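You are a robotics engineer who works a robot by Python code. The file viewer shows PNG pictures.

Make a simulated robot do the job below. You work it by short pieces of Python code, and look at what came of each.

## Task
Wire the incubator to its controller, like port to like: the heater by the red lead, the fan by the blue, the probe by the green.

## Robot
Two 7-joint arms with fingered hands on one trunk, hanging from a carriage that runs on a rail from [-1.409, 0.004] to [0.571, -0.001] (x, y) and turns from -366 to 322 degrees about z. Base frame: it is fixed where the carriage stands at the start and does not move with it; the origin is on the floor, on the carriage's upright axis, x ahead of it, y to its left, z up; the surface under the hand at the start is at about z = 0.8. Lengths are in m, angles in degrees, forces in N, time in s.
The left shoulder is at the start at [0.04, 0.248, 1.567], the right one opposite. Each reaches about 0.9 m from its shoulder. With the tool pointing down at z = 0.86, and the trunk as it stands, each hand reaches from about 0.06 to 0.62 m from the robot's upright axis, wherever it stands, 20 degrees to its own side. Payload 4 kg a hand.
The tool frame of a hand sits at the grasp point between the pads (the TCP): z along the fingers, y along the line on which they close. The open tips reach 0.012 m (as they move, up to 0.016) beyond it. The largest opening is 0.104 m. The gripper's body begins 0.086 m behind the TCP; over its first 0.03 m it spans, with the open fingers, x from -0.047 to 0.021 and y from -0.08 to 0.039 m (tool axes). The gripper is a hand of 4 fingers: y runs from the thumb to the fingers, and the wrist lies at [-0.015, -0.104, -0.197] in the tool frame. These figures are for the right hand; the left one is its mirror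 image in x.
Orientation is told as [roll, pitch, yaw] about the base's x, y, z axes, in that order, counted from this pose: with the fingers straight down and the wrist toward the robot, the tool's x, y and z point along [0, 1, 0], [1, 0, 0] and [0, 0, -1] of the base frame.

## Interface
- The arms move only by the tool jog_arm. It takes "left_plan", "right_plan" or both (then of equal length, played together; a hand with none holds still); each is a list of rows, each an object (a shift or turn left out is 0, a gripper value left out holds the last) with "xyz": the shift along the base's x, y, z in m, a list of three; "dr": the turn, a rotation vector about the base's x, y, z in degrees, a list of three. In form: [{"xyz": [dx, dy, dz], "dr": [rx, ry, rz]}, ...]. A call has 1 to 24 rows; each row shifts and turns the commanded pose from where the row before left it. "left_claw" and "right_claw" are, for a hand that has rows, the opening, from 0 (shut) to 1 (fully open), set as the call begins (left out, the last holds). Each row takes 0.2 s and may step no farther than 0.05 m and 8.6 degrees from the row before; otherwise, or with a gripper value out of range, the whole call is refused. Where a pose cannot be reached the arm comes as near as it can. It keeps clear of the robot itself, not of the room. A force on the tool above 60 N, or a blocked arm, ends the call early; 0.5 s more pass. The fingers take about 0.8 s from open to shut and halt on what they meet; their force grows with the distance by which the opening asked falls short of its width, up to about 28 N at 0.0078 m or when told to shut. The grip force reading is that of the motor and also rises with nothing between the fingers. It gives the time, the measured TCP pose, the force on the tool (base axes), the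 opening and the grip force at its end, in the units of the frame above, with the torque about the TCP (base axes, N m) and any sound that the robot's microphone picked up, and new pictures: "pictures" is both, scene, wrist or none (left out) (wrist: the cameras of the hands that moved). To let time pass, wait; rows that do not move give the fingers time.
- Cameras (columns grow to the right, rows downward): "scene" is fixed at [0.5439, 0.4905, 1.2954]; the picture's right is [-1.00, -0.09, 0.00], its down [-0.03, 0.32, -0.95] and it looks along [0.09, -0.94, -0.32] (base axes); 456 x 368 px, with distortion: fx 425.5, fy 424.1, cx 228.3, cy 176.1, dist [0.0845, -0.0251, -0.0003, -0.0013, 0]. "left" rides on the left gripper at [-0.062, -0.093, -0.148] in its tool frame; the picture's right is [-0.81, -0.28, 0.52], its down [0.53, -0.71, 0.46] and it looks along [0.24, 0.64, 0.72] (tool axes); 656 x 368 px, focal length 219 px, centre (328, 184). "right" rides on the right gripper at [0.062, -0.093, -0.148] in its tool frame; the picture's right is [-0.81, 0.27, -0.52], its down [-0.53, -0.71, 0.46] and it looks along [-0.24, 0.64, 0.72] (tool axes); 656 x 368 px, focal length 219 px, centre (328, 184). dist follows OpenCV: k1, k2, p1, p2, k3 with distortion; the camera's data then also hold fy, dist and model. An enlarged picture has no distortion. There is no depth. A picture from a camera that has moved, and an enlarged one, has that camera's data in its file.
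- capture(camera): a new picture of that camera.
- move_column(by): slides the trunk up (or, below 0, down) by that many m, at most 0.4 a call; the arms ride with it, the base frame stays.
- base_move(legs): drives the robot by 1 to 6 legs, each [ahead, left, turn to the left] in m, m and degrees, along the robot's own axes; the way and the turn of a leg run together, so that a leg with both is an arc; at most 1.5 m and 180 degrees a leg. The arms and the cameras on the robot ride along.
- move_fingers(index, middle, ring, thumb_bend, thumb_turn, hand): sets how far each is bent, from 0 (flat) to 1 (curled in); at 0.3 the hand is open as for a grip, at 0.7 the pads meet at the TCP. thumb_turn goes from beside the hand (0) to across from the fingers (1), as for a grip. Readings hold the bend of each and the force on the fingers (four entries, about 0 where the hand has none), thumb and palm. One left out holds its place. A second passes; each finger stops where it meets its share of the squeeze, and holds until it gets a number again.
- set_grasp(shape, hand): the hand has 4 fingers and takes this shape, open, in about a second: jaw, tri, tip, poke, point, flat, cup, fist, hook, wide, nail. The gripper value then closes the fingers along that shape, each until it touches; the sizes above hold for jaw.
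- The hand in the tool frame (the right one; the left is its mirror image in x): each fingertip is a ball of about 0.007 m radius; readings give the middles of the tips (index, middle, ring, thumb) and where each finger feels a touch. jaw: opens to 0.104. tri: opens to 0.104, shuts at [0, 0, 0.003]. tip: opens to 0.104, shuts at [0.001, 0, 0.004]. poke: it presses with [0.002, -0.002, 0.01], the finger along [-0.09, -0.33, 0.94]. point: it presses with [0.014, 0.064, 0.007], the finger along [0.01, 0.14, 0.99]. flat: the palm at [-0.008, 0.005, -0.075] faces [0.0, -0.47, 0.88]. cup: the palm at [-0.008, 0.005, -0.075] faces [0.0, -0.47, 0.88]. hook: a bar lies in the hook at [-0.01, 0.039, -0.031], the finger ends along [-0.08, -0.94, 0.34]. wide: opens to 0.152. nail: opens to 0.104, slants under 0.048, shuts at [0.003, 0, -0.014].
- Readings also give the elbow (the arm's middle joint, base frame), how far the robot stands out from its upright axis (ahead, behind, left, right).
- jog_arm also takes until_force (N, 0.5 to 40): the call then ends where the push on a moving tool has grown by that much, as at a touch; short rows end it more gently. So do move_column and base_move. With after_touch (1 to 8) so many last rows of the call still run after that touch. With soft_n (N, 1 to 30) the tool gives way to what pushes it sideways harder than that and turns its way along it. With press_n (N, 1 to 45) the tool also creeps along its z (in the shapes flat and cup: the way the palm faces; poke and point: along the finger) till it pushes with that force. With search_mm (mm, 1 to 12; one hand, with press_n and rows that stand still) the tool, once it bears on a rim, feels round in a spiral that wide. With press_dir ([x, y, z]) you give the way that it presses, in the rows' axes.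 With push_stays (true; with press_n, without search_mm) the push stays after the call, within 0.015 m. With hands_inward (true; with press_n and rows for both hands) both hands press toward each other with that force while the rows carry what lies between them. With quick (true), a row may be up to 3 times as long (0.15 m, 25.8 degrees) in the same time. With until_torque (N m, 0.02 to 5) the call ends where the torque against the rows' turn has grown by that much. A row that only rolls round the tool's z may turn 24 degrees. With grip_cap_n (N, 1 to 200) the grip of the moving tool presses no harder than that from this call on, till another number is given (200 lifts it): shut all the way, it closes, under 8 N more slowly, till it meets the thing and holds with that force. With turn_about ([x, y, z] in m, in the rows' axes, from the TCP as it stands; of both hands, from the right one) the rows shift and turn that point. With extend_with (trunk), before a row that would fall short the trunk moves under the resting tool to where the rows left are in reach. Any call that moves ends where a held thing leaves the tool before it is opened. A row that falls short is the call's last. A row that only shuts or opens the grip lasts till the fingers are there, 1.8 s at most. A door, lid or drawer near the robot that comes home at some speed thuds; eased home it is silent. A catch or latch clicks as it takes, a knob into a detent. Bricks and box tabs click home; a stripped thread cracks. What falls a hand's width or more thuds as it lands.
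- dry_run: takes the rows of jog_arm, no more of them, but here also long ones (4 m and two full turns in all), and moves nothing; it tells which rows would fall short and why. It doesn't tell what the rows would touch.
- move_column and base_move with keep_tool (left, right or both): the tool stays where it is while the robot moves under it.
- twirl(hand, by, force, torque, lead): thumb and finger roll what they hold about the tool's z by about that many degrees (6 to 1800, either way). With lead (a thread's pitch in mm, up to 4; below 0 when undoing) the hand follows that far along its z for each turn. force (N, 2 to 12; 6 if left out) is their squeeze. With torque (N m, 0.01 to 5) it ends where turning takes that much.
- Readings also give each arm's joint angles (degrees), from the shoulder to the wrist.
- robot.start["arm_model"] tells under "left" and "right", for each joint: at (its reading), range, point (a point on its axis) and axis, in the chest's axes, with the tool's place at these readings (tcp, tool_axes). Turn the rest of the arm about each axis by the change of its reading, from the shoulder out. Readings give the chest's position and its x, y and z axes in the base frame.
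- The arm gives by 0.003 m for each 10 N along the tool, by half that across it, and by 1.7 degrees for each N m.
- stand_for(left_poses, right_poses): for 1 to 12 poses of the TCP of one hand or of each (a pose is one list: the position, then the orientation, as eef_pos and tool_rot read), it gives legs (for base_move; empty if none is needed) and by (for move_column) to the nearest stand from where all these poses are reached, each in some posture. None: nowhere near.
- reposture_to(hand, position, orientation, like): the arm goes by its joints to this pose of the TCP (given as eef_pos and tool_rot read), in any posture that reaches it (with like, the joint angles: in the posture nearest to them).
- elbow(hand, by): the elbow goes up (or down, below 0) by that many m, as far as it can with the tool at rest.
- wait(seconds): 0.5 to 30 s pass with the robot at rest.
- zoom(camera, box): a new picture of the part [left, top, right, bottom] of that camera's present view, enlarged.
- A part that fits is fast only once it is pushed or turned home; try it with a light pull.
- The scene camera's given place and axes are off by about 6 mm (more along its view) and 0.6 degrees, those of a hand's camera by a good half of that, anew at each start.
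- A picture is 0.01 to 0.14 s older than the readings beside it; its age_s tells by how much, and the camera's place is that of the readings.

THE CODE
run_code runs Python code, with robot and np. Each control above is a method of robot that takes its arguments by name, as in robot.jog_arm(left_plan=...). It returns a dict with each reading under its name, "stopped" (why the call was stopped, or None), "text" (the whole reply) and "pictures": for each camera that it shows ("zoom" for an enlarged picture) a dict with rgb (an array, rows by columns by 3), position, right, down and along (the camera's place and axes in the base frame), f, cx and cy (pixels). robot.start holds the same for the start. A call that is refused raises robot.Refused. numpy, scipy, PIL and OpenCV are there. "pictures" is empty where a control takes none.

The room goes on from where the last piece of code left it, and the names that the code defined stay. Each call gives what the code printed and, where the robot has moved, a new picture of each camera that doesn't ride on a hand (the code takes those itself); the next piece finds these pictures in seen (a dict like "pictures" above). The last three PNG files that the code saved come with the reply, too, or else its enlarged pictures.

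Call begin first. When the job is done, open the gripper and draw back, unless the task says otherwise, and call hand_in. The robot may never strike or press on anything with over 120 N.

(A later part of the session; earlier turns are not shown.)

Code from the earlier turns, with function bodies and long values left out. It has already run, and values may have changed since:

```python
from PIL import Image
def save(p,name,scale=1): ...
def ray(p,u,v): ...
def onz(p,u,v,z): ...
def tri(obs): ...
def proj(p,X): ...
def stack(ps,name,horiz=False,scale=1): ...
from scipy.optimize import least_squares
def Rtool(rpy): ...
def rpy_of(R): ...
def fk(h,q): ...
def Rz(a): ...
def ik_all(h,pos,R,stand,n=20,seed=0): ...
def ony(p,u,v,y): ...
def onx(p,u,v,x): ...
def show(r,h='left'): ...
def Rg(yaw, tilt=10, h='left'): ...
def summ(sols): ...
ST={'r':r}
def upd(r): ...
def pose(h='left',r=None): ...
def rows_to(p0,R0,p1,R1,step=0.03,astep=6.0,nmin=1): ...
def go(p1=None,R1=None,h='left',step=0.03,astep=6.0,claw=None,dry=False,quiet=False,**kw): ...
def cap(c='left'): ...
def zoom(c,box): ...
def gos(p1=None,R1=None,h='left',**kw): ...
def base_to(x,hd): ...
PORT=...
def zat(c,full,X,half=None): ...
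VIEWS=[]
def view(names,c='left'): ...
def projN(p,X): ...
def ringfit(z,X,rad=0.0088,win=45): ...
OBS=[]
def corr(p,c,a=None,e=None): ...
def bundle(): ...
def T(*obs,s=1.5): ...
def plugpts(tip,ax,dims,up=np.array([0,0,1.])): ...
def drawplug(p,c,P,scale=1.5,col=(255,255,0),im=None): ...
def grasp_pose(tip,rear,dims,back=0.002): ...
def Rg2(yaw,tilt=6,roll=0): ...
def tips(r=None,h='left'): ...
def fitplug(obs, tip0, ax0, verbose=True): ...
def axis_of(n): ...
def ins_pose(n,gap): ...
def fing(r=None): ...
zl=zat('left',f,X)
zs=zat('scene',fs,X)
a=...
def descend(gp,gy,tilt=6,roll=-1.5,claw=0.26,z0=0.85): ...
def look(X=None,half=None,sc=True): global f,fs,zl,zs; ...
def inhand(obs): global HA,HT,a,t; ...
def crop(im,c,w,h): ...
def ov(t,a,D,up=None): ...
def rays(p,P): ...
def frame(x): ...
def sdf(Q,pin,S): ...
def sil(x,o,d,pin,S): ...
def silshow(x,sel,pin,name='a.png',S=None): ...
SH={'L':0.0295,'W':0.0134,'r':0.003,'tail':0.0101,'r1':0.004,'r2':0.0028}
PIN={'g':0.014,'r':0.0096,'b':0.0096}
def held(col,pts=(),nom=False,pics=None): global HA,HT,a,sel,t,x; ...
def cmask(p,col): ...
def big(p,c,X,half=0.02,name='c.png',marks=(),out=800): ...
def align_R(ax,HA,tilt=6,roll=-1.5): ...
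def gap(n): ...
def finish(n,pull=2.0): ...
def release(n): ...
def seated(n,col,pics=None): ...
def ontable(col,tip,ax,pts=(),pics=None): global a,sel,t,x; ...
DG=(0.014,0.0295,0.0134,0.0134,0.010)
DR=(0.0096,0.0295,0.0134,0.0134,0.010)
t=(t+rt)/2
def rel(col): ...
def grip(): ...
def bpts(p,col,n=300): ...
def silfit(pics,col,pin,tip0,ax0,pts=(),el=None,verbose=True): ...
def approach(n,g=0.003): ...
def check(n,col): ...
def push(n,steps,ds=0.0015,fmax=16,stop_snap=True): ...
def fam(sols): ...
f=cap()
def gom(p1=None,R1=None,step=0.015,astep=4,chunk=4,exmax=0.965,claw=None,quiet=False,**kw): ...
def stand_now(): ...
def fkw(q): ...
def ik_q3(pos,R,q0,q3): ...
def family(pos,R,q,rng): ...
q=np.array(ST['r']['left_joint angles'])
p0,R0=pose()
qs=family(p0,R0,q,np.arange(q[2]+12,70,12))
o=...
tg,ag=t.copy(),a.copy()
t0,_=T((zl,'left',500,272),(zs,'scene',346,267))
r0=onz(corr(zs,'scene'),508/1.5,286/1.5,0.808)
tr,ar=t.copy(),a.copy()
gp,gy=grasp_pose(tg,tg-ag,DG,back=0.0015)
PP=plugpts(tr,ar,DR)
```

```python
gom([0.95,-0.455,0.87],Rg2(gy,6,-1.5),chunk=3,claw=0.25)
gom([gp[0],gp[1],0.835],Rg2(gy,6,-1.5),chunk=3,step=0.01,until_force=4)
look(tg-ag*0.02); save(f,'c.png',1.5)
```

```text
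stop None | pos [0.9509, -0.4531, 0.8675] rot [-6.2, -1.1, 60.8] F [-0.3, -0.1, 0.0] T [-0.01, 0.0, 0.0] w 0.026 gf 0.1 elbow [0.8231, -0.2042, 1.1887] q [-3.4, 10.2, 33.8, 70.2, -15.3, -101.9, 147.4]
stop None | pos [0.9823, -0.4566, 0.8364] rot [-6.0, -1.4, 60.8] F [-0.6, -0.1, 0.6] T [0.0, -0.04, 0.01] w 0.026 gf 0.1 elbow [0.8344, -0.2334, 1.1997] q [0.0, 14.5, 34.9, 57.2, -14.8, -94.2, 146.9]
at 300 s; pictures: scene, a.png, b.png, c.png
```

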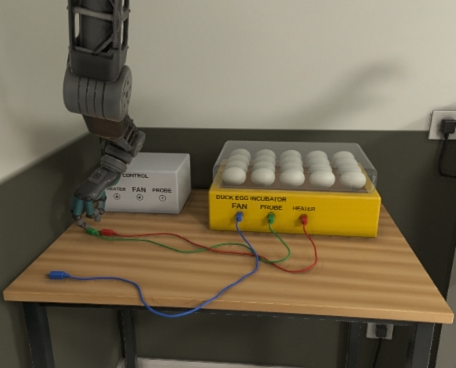

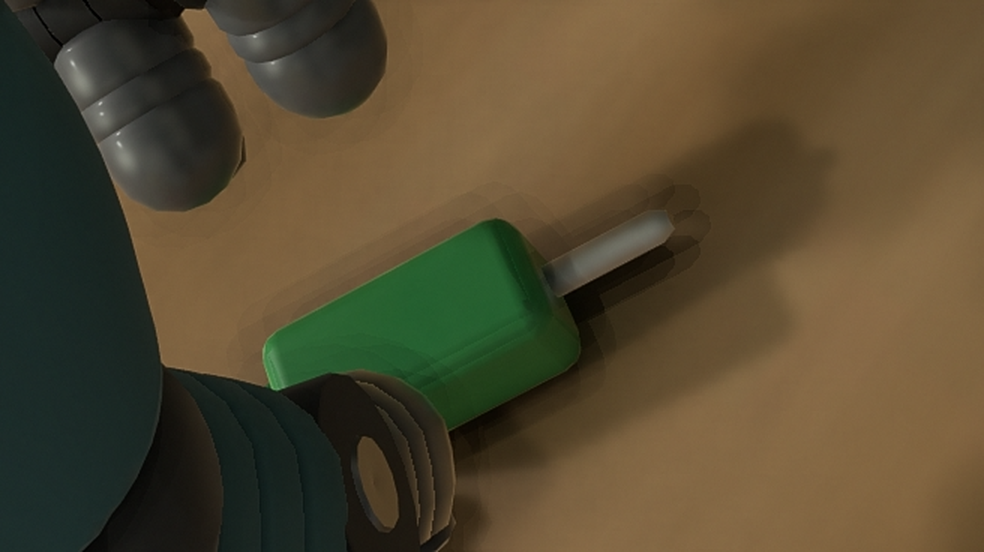

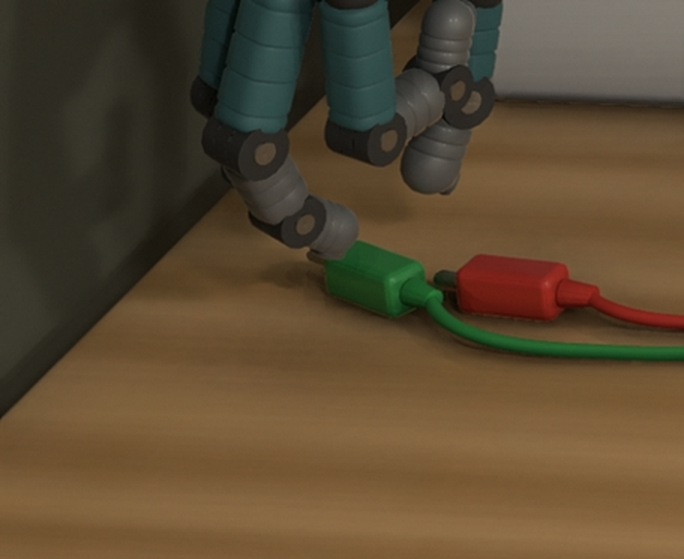

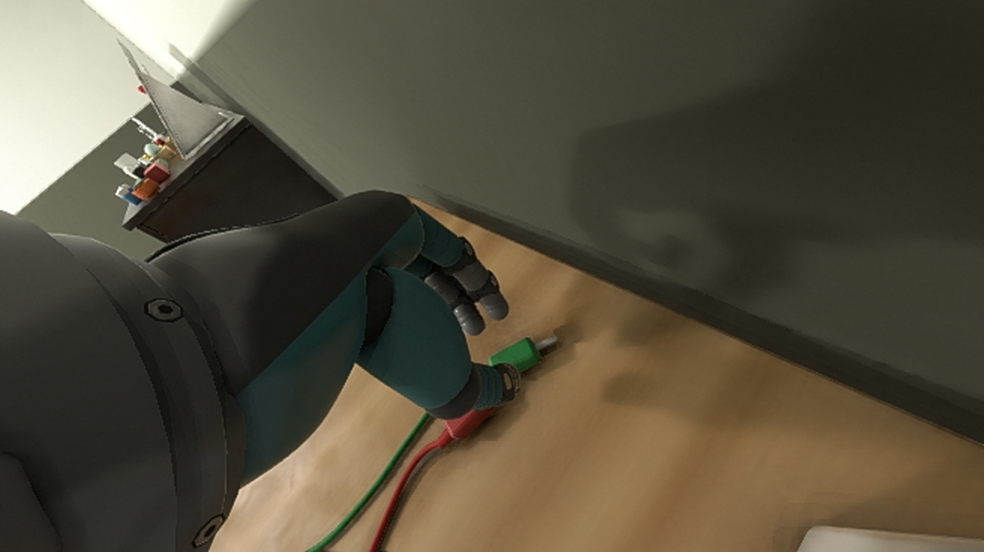

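```python
def leftfit(col,tip,ax,z=0.8078,pic=None):
    global t,a
    pin=PIN[col]; p=corr(pic or zl,'left'); P=bpts(p,col); d=rays(p,P); y=np.array([tip[0],tip[1],np.arctan2(ax[1],ax[0])])
    X=lambda y:np.array([y[0],y[1],z,y[2],0,0])
    for thr in(0.004,0.002,0.001,0.0005):
        x=X(y); e=sil(x,p['position'],d,pin,SH); tl=x[:3]-frame(x)[:,0]*(pin+0.0396); dt=np.linalg.norm(np.cross(d,tl-p['position']),axis=1)
        idx=np.where((e<1.5*thr)&(e>-thr)&(dt>0.003+thr))[0][::3]
        y=least_squares(lambda y:sil(X(y),p['position'],d[idx],pin,SH)/thr*2,y,loss='soft_l1',x_scale=[1e-3,1e-3,3e-2]).x
    x=X(y); t=x[:3]; a=frame(x)[:,0]; print('leftfit',t,np.degrees(y[2]).round(1),len(idx),np.std(sil(x,p['position'],d[idx],pin,SH)).round(5)); silshow(x,[(p,d[idx],P[idx])],pin,'c.png')
leftfit('g',tg,ag)
gp,gy=grasp_pose(t,t-a,DG,back=0.0015); print(gp,gy)
def down(gp,gy,tilt=6):
    gom([gp[0],gp[1],0.824],Rg2(gy,tilt,-1.5),step=0.006,quiet=True,until_force=4)
    p0,_=pose(); d=(gp-p0)*0.6
    o=upd(robot.jog_arm(left_plan=[{'xyz':[d[0]/2,d[1]/2,-0.002]}]*2+[{'xyz':[0,0,-0.0012]}]*10,until_force=2.5)); show(o); print('tips',tips()[[0,1,3]].round(4).tolist(),o['left_finger forces'])
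down(gp,gy); look(); leftfit('g',t,a); rel('g')
```

```text
leftfit [ 1.0096 -0.4722  0.8078] -29.8 115 0.00024
[ 0.9834 -0.4572  0.8078] 60.190698925692146
stop stopped in row 11 (left hand): the force on the tool changed by as much as was asked; the commanded pose now lies on the row's line, as far along as the tool got | pos [0.9827, -0.4574, 0.8125] rot [-6.2, -1.8, 60.3] F [0.0, -0.4, 1.5] T [-0.02, 0.04, 0.0] w 0.0258 gf 0.2 elbow [0.8306, -0.2494, 1.2059] q [3.1, 15.8, 34.0, 48.6, -15.7, -88.9, 148.6]
tips [[1.0016, -0.4449, 0.8099], [0.9856, -0.4362, 0.8079], [0.9731, -0.476, 0.8089]] [0.1, 0.3, 0.0, 0.0, 1.0, 0.0]
leftfit [ 1.0096 -0.4718  0.8078] -29.4 140 0.00022
plug centre in tool [-0.0012  0.0006  0.0049] axis [-0.9941  0.0053  0.1082]
at 304 s; pictures: scene, a.png, b.png, c.png
```

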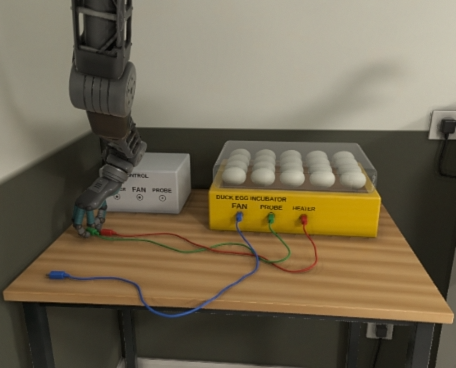

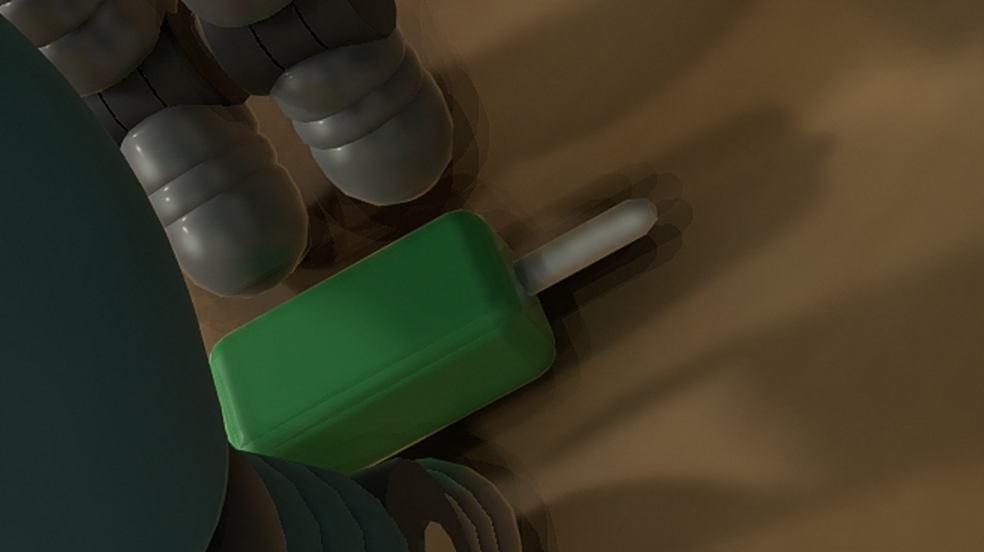

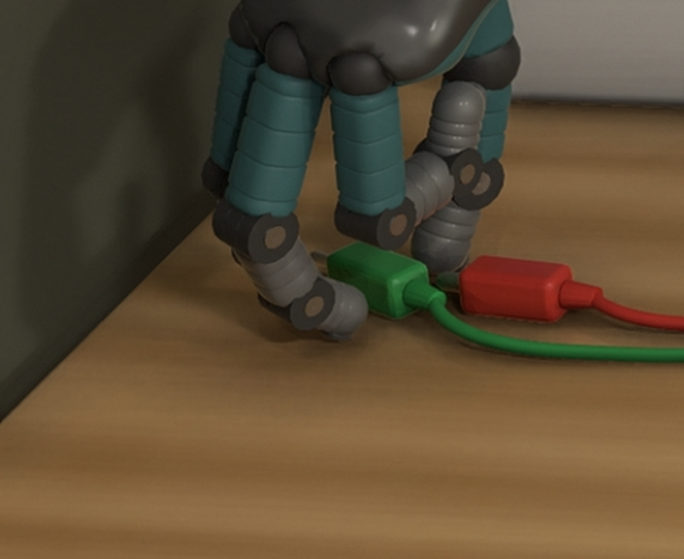

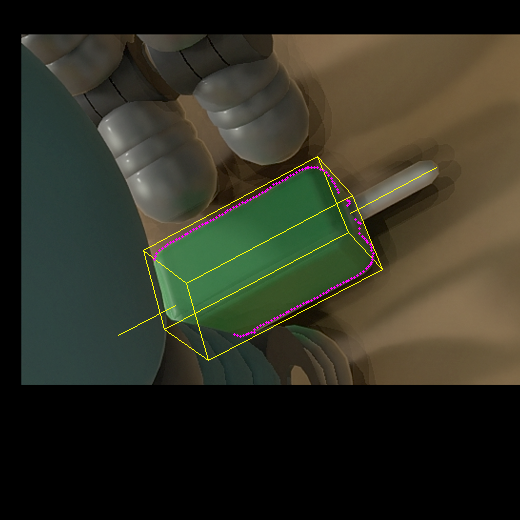

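```python
upd(robot.jog_arm(left_plan=[{'xyz':(-a*0.0007).tolist()},{}]))
grip()
o=upd(robot.jog_arm(left_plan=[{'xyz':[-0.001,0.001,0.007]}]*8)); fing()
gom([0.90,-0.40,0.885],Rg2(45,7,-1.5),step=0.012,chunk=5)
gom([0.81,-0.41,0.88],Rg2(15,7,-1.5),step=0.012,chunk=5); fing()
look(); save(f,'c.png',1.5)
```

```text
w 0.011 gf 16.4 tips [[-0.0084, 0.0108, 0.0044], [0.0085, 0.0109, 0.0041], [-0.0007, -0.0129, 0.0029]] ff [7.0, 7.2, 14.0] touch [[-0.0089, 0.0061, 0.0031], [0.0082, 0.007, 0.0022], None, [-0.0011, -0.0081, 0.0023]] bend [0.67, 0.67, 1.0, 0.65, 1.0]
  w 0.0107 gf 15.6 tips [[-0.0084, 0.0108, 0.0044], [0.0085, 0.0109, 0.0041], [-0.0007, -0.0129, 0.0029]] ff [6.9, 6.9, 13.9] touch [[-0.0094, 0.0057, 0.0027], [0.0083, 0.0075, 0.0026], None, [-0.0009, -0.0076, 0.0022]] bend [0.67, 0.67, 1.0, 0.65, 1.0]
stop None | pos [0.902, -0.4013, 0.8839] rot [-6.8, -1.6, 44.9] F [0.2, 0.7, 0.4] T [0.05, 0.03, -0.03] w 0.0104 gf 14.2 elbow [0.8195, -0.1178, 1.189] q [-16.3, 2.2, 25.2, 89.9, -20.3, -102.2, 141.8]
stop None | pos [0.8089, -0.41, 0.8802] rot [-7.0, -1.2, 14.8] F [0.2, -1.0, -0.9] T [0.03, 0.05, -0.02] w 0.0104 gf 14.6 elbow [0.844, -0.1077, 1.1963] q [-21.3, 7.5, 2.9, 94.9, -23.2, -96.8, 137.8]
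  w 0.0104 gf 14.6 tips [[-0.0093, 0.0108, 0.0043], [0.0079, 0.0109, 0.0027], [-0.0002, -0.0114, 0.0019]] ff [5.9, 7.2, 13.0] touch [[-0.0088, 0.0071, 0.0036], [0.0073, 0.0069, 0.0026], None, [-0.0012, -0.0071, 0.0033]] bend [0.67, 0.67, 1.0, 0.65, 1.0]
at 315 s; pictures: scene, a.png, b.png, c.png
```

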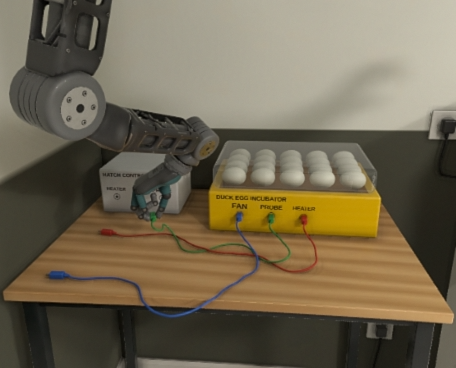

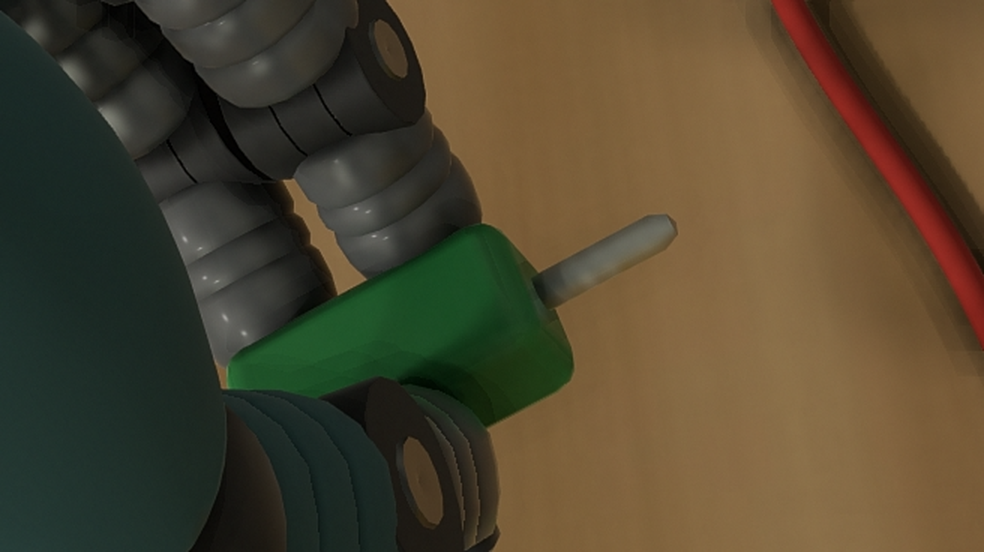

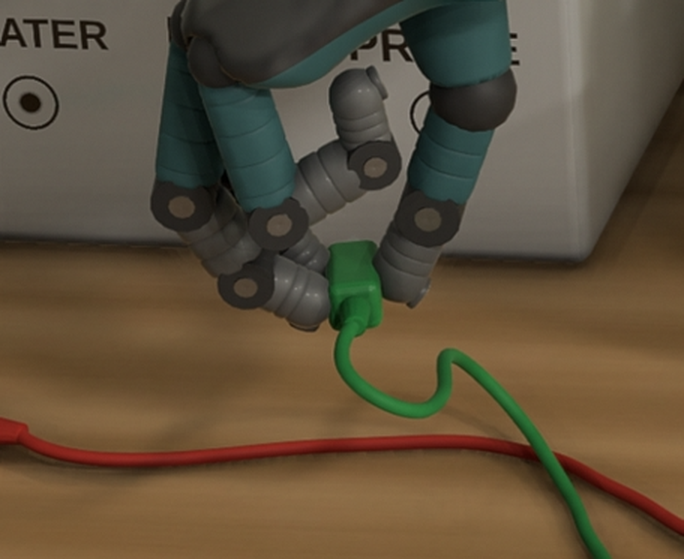

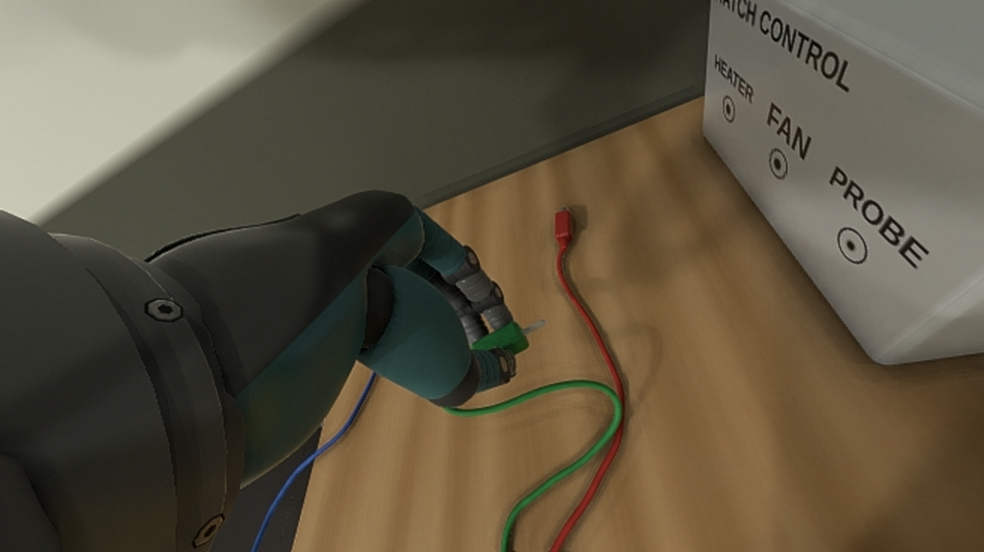

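```python
held('g',[(zl,'left',673,226,'tip'),(zs,'scene',352,325,'tail'),(zs,'scene',352,241,'edge')],nom=True)
pi,Ri=ins_pose('cP',0.04); print(pi,rpy_of(Ri))
gom([pi[0]-0.005,-0.48,0.865],Ri,step=0.01,chunk=5)
gom(pi,Ri,step=0.008,chunk=5); fing()
look(); save(f,'c.png',1.5); print(gap('cP'))
```

```text
tip [ 0.8155 -0.4409  0.8756] az/el/roll [-76.    1.5  -2.5] n [180, 67] rms mm [0.22, 0.28]
in tool [-0.0308 -0.0016  0.0083] [-0.9954 -0.014   0.0951]
[ 0.8316 -0.5169  0.8566] [-5.48   -1.5036 -0.2588]
stop None | pos [0.8273, -0.481, 0.8648] rot [-5.5, -1.8, -0.3] F [0.5, 0.4, 0.0] T [0.0, -0.01, 0.04] w 0.0104 gf 14.8 elbow [0.8668, -0.1604, 1.2017] q [-15.3, 16.4, -0.1, 86.2, -19.0, -88.5, 127.4]
stop None | pos [0.8325, -0.5176, 0.8574] rot [-5.4, -1.1, -0.2] F [0.2, 1.0, -0.1] T [0.01, 0.01, 0.02] w 0.0104 gf 14.5 elbow [0.8548, -0.1913, 1.1962] q [-9.6, 17.2, 0.7, 79.2, -18.0, -85.9, 125.7]
  w 0.0104 gf 14.5 tips [[-0.0093, 0.0108, 0.0043], [0.0079, 0.0109, 0.0027], [-0.0002, -0.0114, 0.0019]] ff [5.8, 7.2, 12.9] touch [[-0.0091, 0.0068, 0.0039], [0.0085, 0.0068, 0.0034], None, [-0.001, -0.0069, 0.0032]] bend [0.67, 0.67, 1.0, 0.65, 1.0]
(0.0394, array([-0.0016, -0.0393, -0.0008]))
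at 319 s; pictures: scene, a.png, b.png, c.png
```

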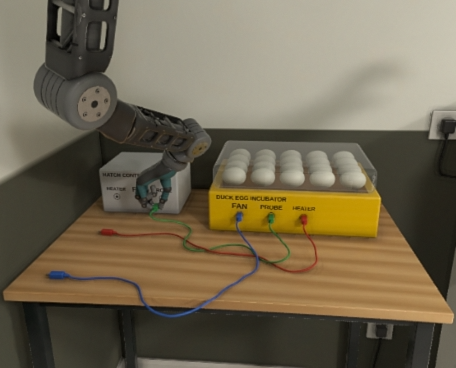

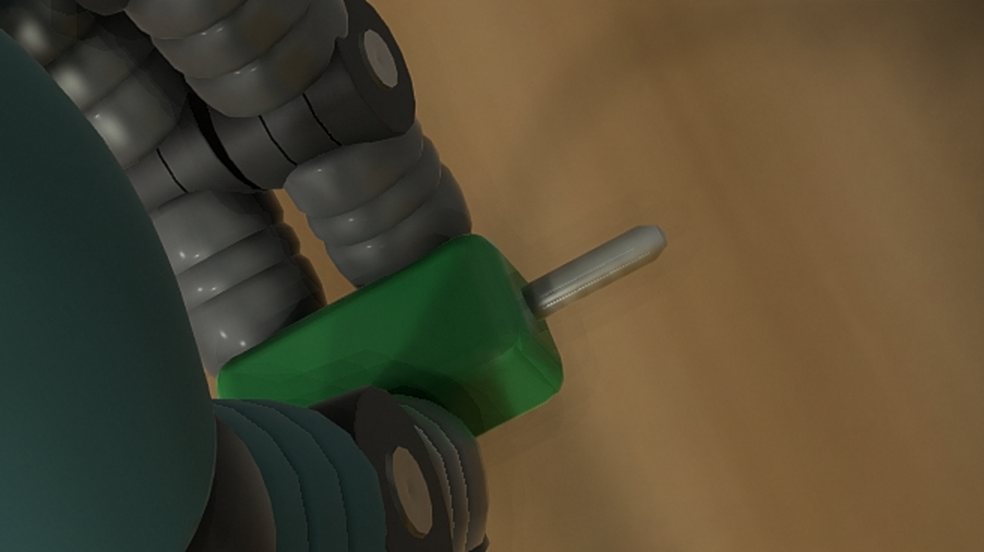

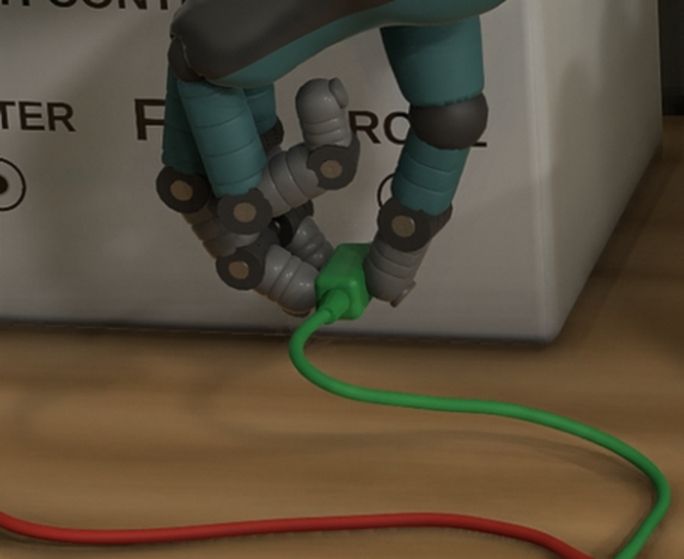

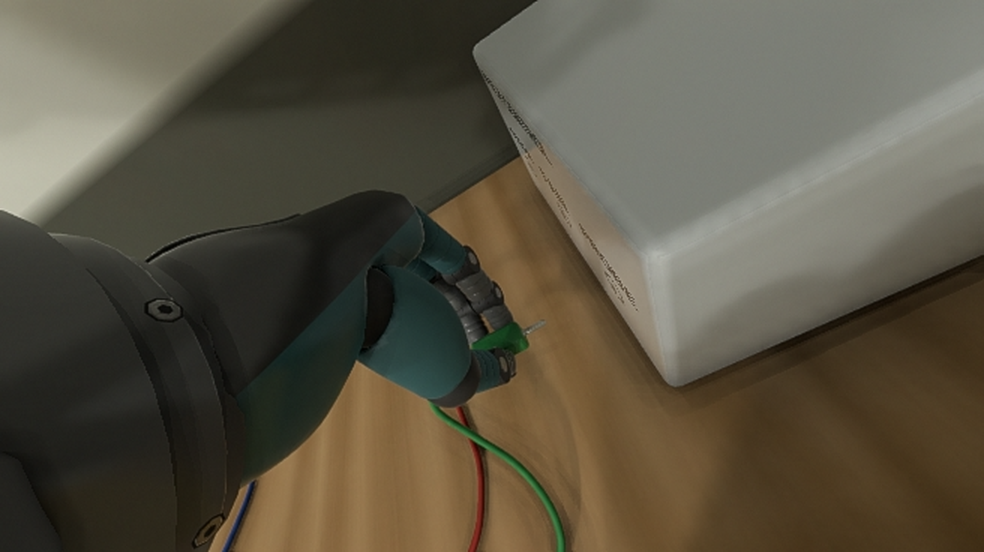

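```python
held('g',[(zl,'left',663,237,'tip'),(zs,'scene',325,315,'tail')]); print(gap('cP')); Image.open('c.png').save('d.png')
approach('cP',0.004); check('cP','g'); Image.open('d.png').save('b.png')
```

```text
tip [ 0.8307 -0.548   0.8519] az/el/roll [-89.4  -1.2  -6.5] n [297, 59] rms mm [0.2, 0.37]
in tool [-0.0297 -0.0018  0.0083] [-0.9933  0.014   0.1147]
(0.0404, array([-0.0014, -0.0403, -0.0007]))
to [ 0.832  -0.5539  0.8561] [-6.5688 -1.0994 -1.8628]
stop None | pos [0.8308, -0.5545, 0.8562] rot [-6.9, -1.4, -1.6] F [0.1, 0.0, 0.2] T [0.01, 0.0, 0.0] w 0.0104 gf 14.8 elbow [0.8496, -0.2212, 1.2005] q [-4.5, 18.9, -0.9, 72.9, -17.6, -82.7, 125.5]
(0.0034, array([ 0.0013, -0.0035, -0.0004]))
at 323 s; pictures: scene, c.png, a.png, b.png
```

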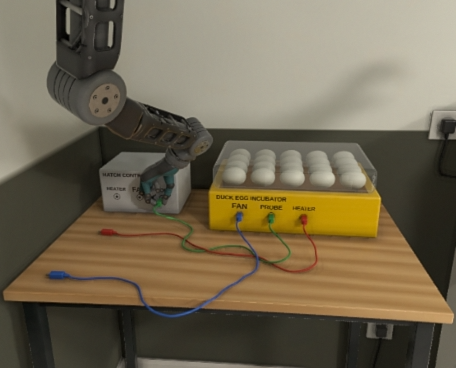

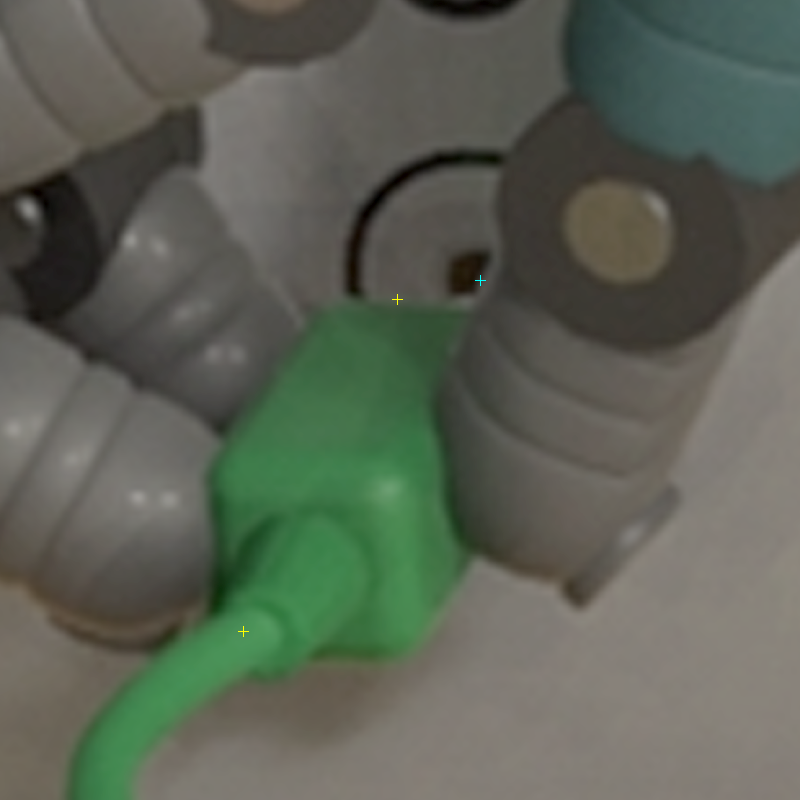

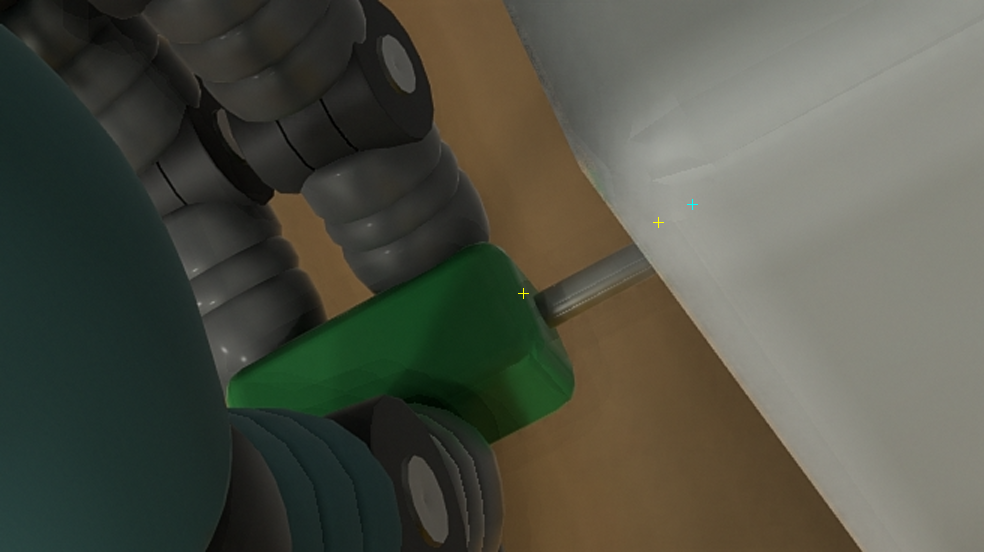

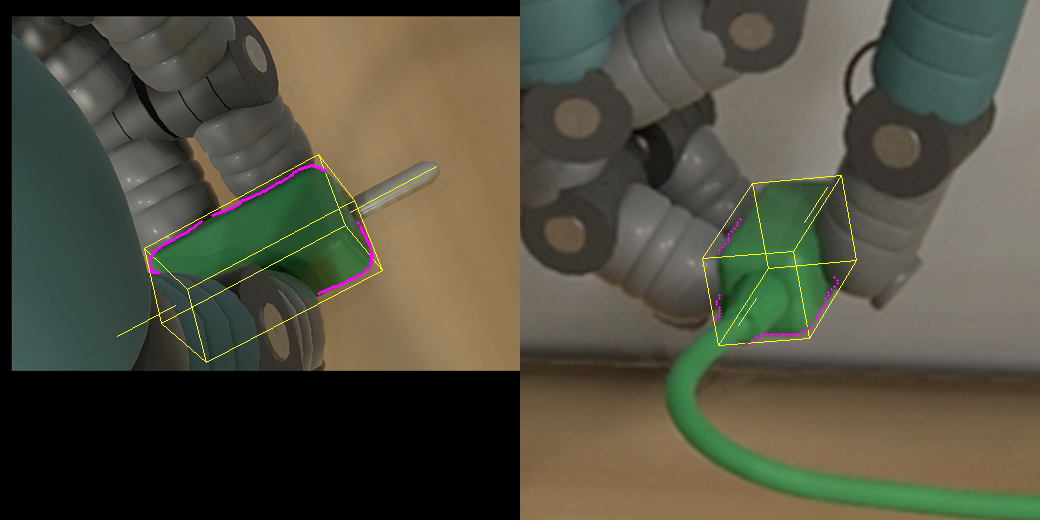

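```python
upd(robot.jog_arm(left_plan=[{'xyz':[0.001,0,0.0008]},{},{}])); print(gap('cP'))
ok=push('cP',20,fmax=15); fing(); check('cP','g')
```

```text
(0.0045, array([ 0.0001, -0.0045,  0.0009]))
0 depth -0.0023 off [0.0001 0.0002] F [ 0.3   0.04 -0.39] tipx [-0.0093, 0.0089, -0.0012] w 0.0106 [] 
1 depth -0.0026 off [-0.0007 -0.0011] F [-0.08 -0.19 -0.11] tipx [-0.0093, 0.0089, 0.0001] w 0.0109 [] 
2 depth -0.0002 off [-0.0003 -0.0016] F [-0.25  0.14 -0.13] tipx [-0.0093, 0.0089, 0.0001] w 0.011 [] 
3 depth 0.0022 off [ 0.0001 -0.0001] F [-0.47  0.06 -0.26] tipx [-0.0093, 0.0089, 0.0001] w 0.0109 [] 
4 depth 0.0028 off [-0.0015  0.0005] F [-0.98  1.16 -0.72] tipx [-0.0093, 0.0089, 0.0001] w 0.0108 [] 
5 depth 0.0037 off [-0.0001 -0.0003] F [-0.5   2.51 -0.27] tipx [-0.0093, 0.0089, 0.0001] w 0.0108 [] 
6 depth 0.0049 off [-0.0016 -0.0005] F [-0.56  3.43 -0.62] tipx [-0.0093, 0.0089, 0.0001] w 0.0106 [] 
7 depth 0.0062 off [-0.0005  0.0003] F [-0.98  2.41 -0.3 ] tipx [-0.0093, 0.0089, 0.0001] w 0.0108 [] 
8 depth 0.0069 off [0.0006 0.0002] F [-0.85  3.22  0.01] tipx [-0.0093, 0.0089, 0.0001] w 0.0108 [] 
9 depth 0.0074 off [0.0005 0.0002] F [-0.88  4.42  0.13] tipx [-0.0093, 0.0089, 0.0001] w 0.0108 [] 
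10 depth 0.0079 off [-0.0007  0.0001] F [-0.67  4.71 -0.11] tipx [-0.0093, 0.0089, 0.0001] w 0.0108 [] 
11 depth 0.0094 off [-0.0004  0.0014] F [-0.21  7.62  1.13] tipx [-0.0086, 0.0089, 0.0001] w 0.0115 [] 
12 depth 0.0098 off [-0.0004  0.0017] F [-0.03  8.52  1.46] tipx [-0.0086, 0.0089, 0.0001] w 0.0115 [] 
13 depth 0.0108 off [-0.0006  0.0015] F [-0.15 10.11  1.62] tipx [-0.0086, 0.0089, 0.0001] w 0.0115 [] 
14 depth 0.0113 off [-0.0009  0.002 ] F [-1.48 12.05  3.35] tipx [-0.0079, 0.0089, 0.0001] w 0.0114 [] 
15 depth 0.0116 off [-0.0012  0.0021] F [-1.97 13.13  2.6 ] tipx [-0.0081, 0.0089, 0.0015] w 0.0113 [] 
16 depth 0.0143 off [-0.0004  0.0007] F [-1.92 10.49  3.18] tipx [-0.0077, 0.0089, 0.0007] w 0.0113 ['heard: snap'] 
  w 0.0113 gf 18.0 tips [[-0.0077, 0.0106, 0.004], [0.0089, 0.0108, 0.0028], [0.0007, -0.0127, 0.0018]] ff [8.8, 7.5, 17.8] touch [[-0.0069, 0.0059, 0.0028], [0.0092, 0.0064, 0.0029], None, [-0.0005, -0.008, 0.0028]] bend [0.68, 0.68, 1.0, 0.65, 1.0]
at 343 s; pictures: scene, b.png, c.png, a.png
```

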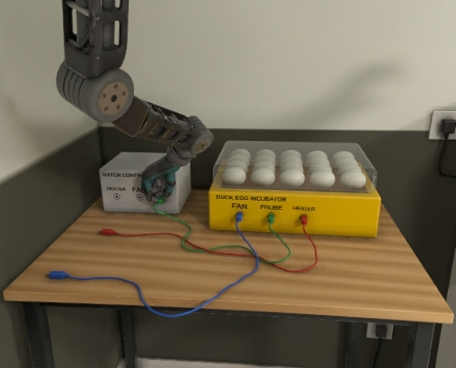

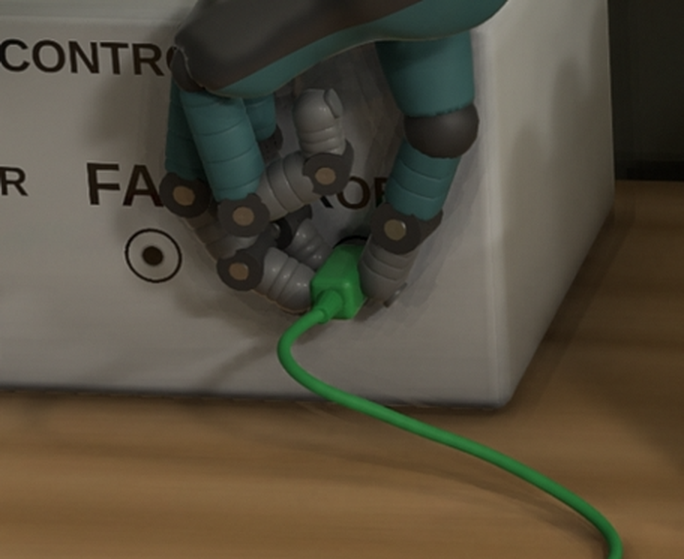

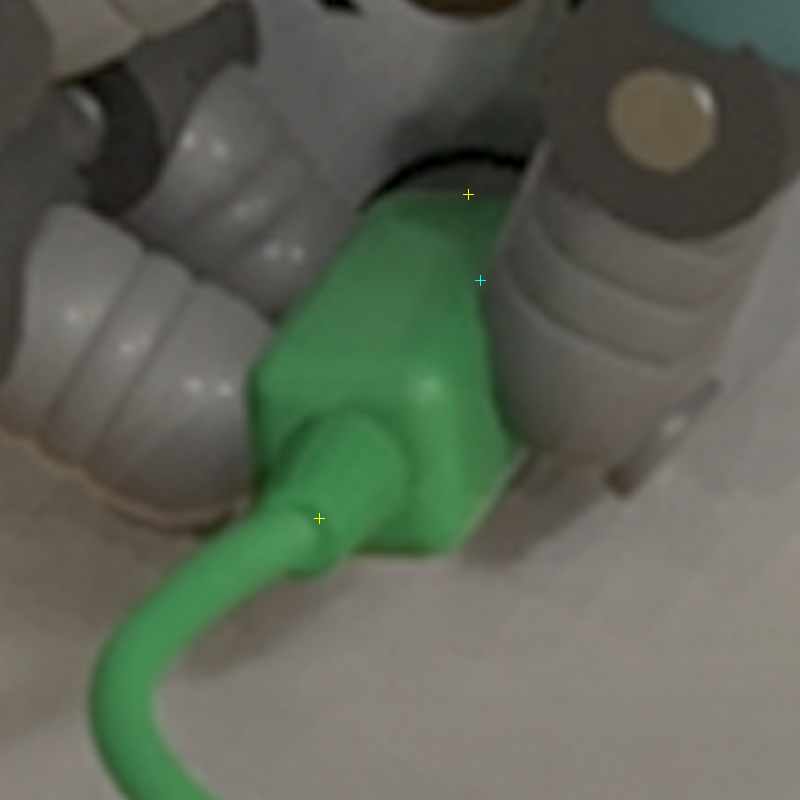

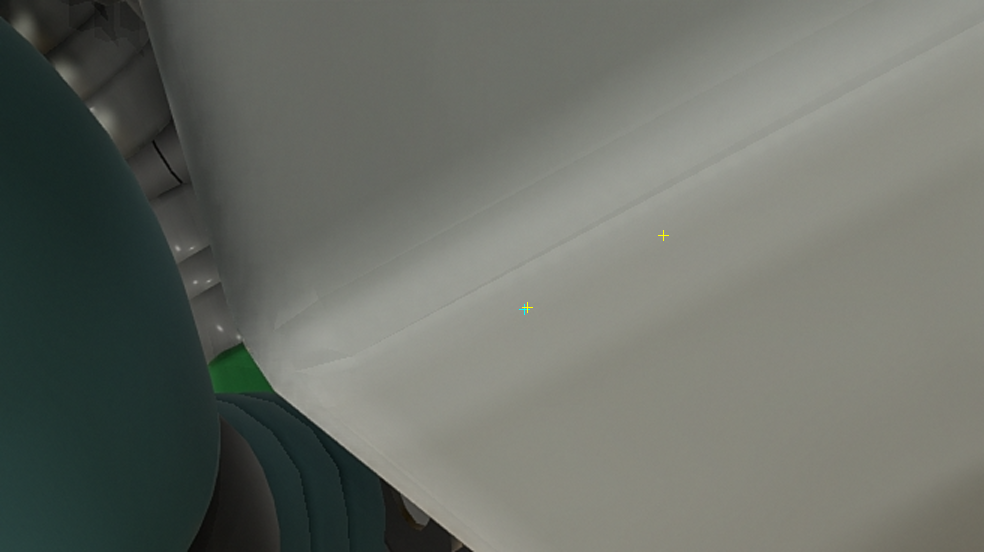

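```python
upd(robot.jog_arm(left_plan=[{'xyz':[-0.0005,0,0.001]},{}]))
push('cP',1,stop_snap=False); finish('cP',1.0); release('cP')
gom([0.87,-0.47,0.905],Rg2(35,6,-1.5),chunk=3)
gom([0.91,-0.455,0.87],Rg2(80,6,-1.5),chunk=3)
look(tr-ar*0.02); leftfit('r',tr,ar); save(f,'b.png',1.5)
```

```text
0 depth 0.0145 off [-0.0003  0.0005] F [-1.22 11.45  2.4 ] tipx [-0.0077, 0.0089, 0.0007] w 0.0113 [] 
 back 0 depth 0.0144 F [-0.57  9.8   0.32] []
 back 1 depth 0.0142 F [-0.72  8.63  0.38] []
 back 2 depth 0.0144 F [-1.2   6.89 -0.49] []
 back 3 depth 0.0142 F [-0.82  5.23 -1.84] []
 back 4 depth 0.0142 F [-0.98  4.65 -2.1 ] []
 back 5 depth 0.0144 F [-0.47  2.19 -4.12] []
 back 6 depth 0.0141 F [-1.13  0.83 -3.66] []
 back 7 depth 0.0128 F [-0.67 -0.27 -2.88] []
 back 8 depth 0.0125 F [ 0.63 -2.38 -3.48] []
F [-0.09, 0.45, -2.33] (-0.0129, array([ 0.0015,  0.0128, -0.0002]))
  w 0.0307 gf 0.1 tips [[-0.0078, 0.021, 0.0049], [0.008, 0.0207, 0.0045], [0.0, -0.0226, 0.0018]] ff [0.1, 0.0, 0.0] touch None bend [0.59, 0.59, 0.95, 0.57, 1.0]
stop None | pos [0.8338, -0.4953, 0.9135] rot [-7.0, -1.4, -1.6] F [0.0, -0.2, 0.2] T [-0.05, -0.01, -0.02] w 0.0307 gf 0.1 elbow [0.887, -0.1581, 1.2067] q [-18.2, 18.9, 1.9, 96.0, -17.3, -92.8, 124.1]
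stop None | pos [0.8685, -0.4714, 0.9076] rot [-5.8, -1.3, 34.8] F [0.2, -0.4, -0.4] T [0.04, -0.02, 0.02] w 0.0307 gf 0.1 elbow [0.8373, -0.1753, 1.1891] q [-10.3, 11.1, 15.4, 86.7, -15.4, -105.9, 139.5]
stop None | pos [0.9096, -0.4532, 0.8696] rot [-5.7, -1.7, 80.2] F [-0.1, 0.2, -0.1] T [0.04, 0.02, 0.01] w 0.0307 gf 0.0 elbow [0.8029, -0.2322, 1.1925] q [2.9, 9.6, 36.7, 65.0, -10.6, -108.4, 163.0]
leftfit [ 0.9669 -0.4598  0.8078] -6.7 169 0.00022
at 369 s; pictures: scene, a.png, c.png, b.png
```

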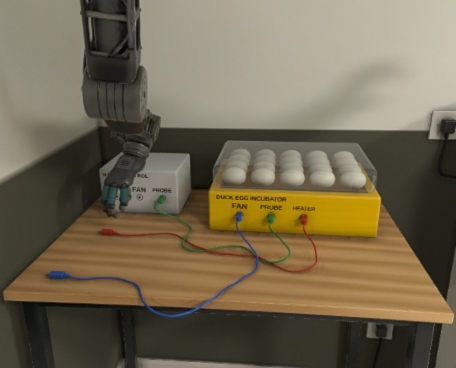

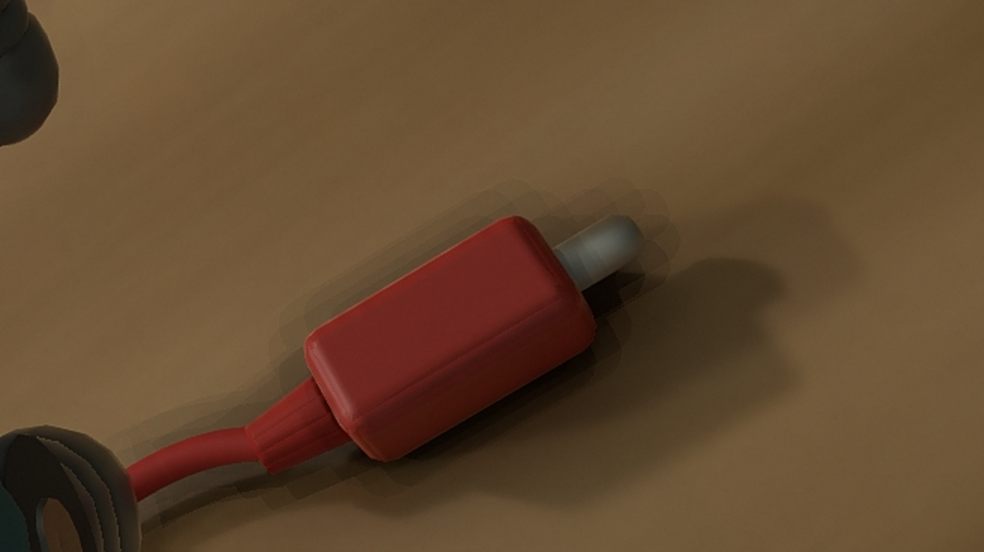

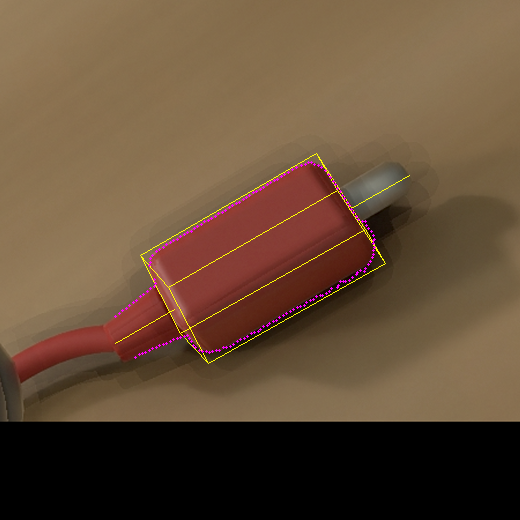

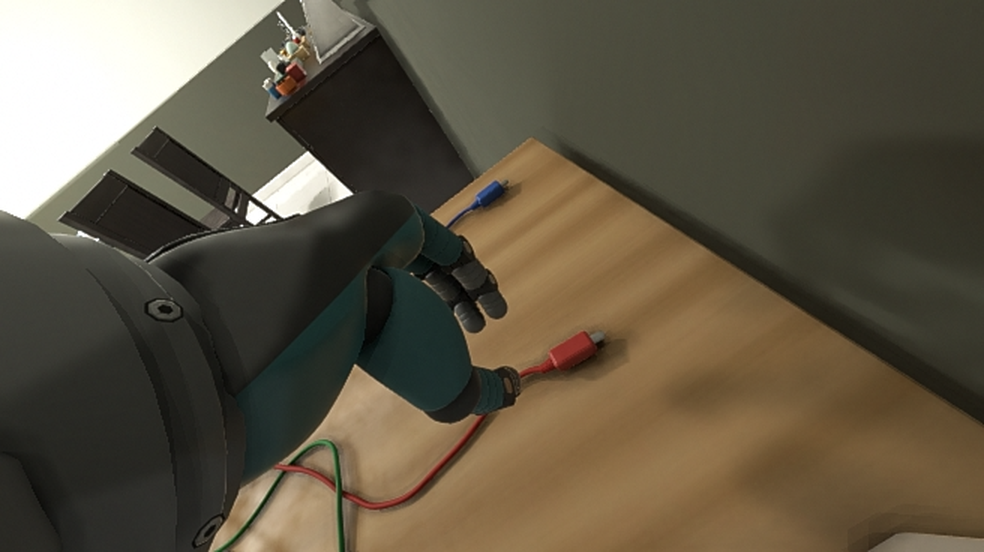

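```python
a=np.array([np.cos(np.radians(-8.5)),np.sin(np.radians(-8.5)),0]); t=t+[0,0.0003,0]
gp,gy=grasp_pose(t,t-a,DR,back=0.0015); print(gp,gy)
gom([gp[0],gp[1],0.84],Rg2(gy,6,-1.5),step=0.01,chunk=3,claw=0.25,until_force=4)
down(gp,gy); look(); leftfit('r',t,a); rel('r')
```

```text
[ 0.9414 -0.4557  0.8078] 81.5
stop None | pos [0.9435, -0.4546, 0.8409] rot [-6.2, -1.7, 81.2] F [0.2, 0.4, -0.1] T [0.0, 0.03, -0.02] w 0.0251 gf 0.1 elbow [0.8189, -0.2559, 1.201] q [5.6, 14.0, 38.1, 53.0, -10.2, -101.1, 162.7]
stop stopped in row 11 (left hand): the force on the tool changed by as much as was asked; the commanded pose now lies on the row's line, as far along as the tool got | pos [0.9416, -0.4567, 0.813] rot [-6.2, -1.3, 81.7] F [0.0, -0.7, 1.5] T [0.05, -0.01, -0.01] w 0.0255 gf 0.0 elbow [0.8192, -0.2801, 1.2091] q [9.7, 16.2, 37.8, 41.5, -10.7, -93.9, 164.4]
tips [[0.9537, -0.4386, 0.8104], [0.9356, -0.4356, 0.8083], [0.9384, -0.4775, 0.8097]] [0.0, 1.1, 0.0, 0.1, 0.0, 0.0]
leftfit [ 0.967  -0.4611  0.8078] -11.1 72 0.00032
plug centre in tool [-0.0008  0.0004  0.0053] axis [-0.9931 -0.0486  0.1068]
at 375 s; pictures: scene, a.png, b.png, c.png
```

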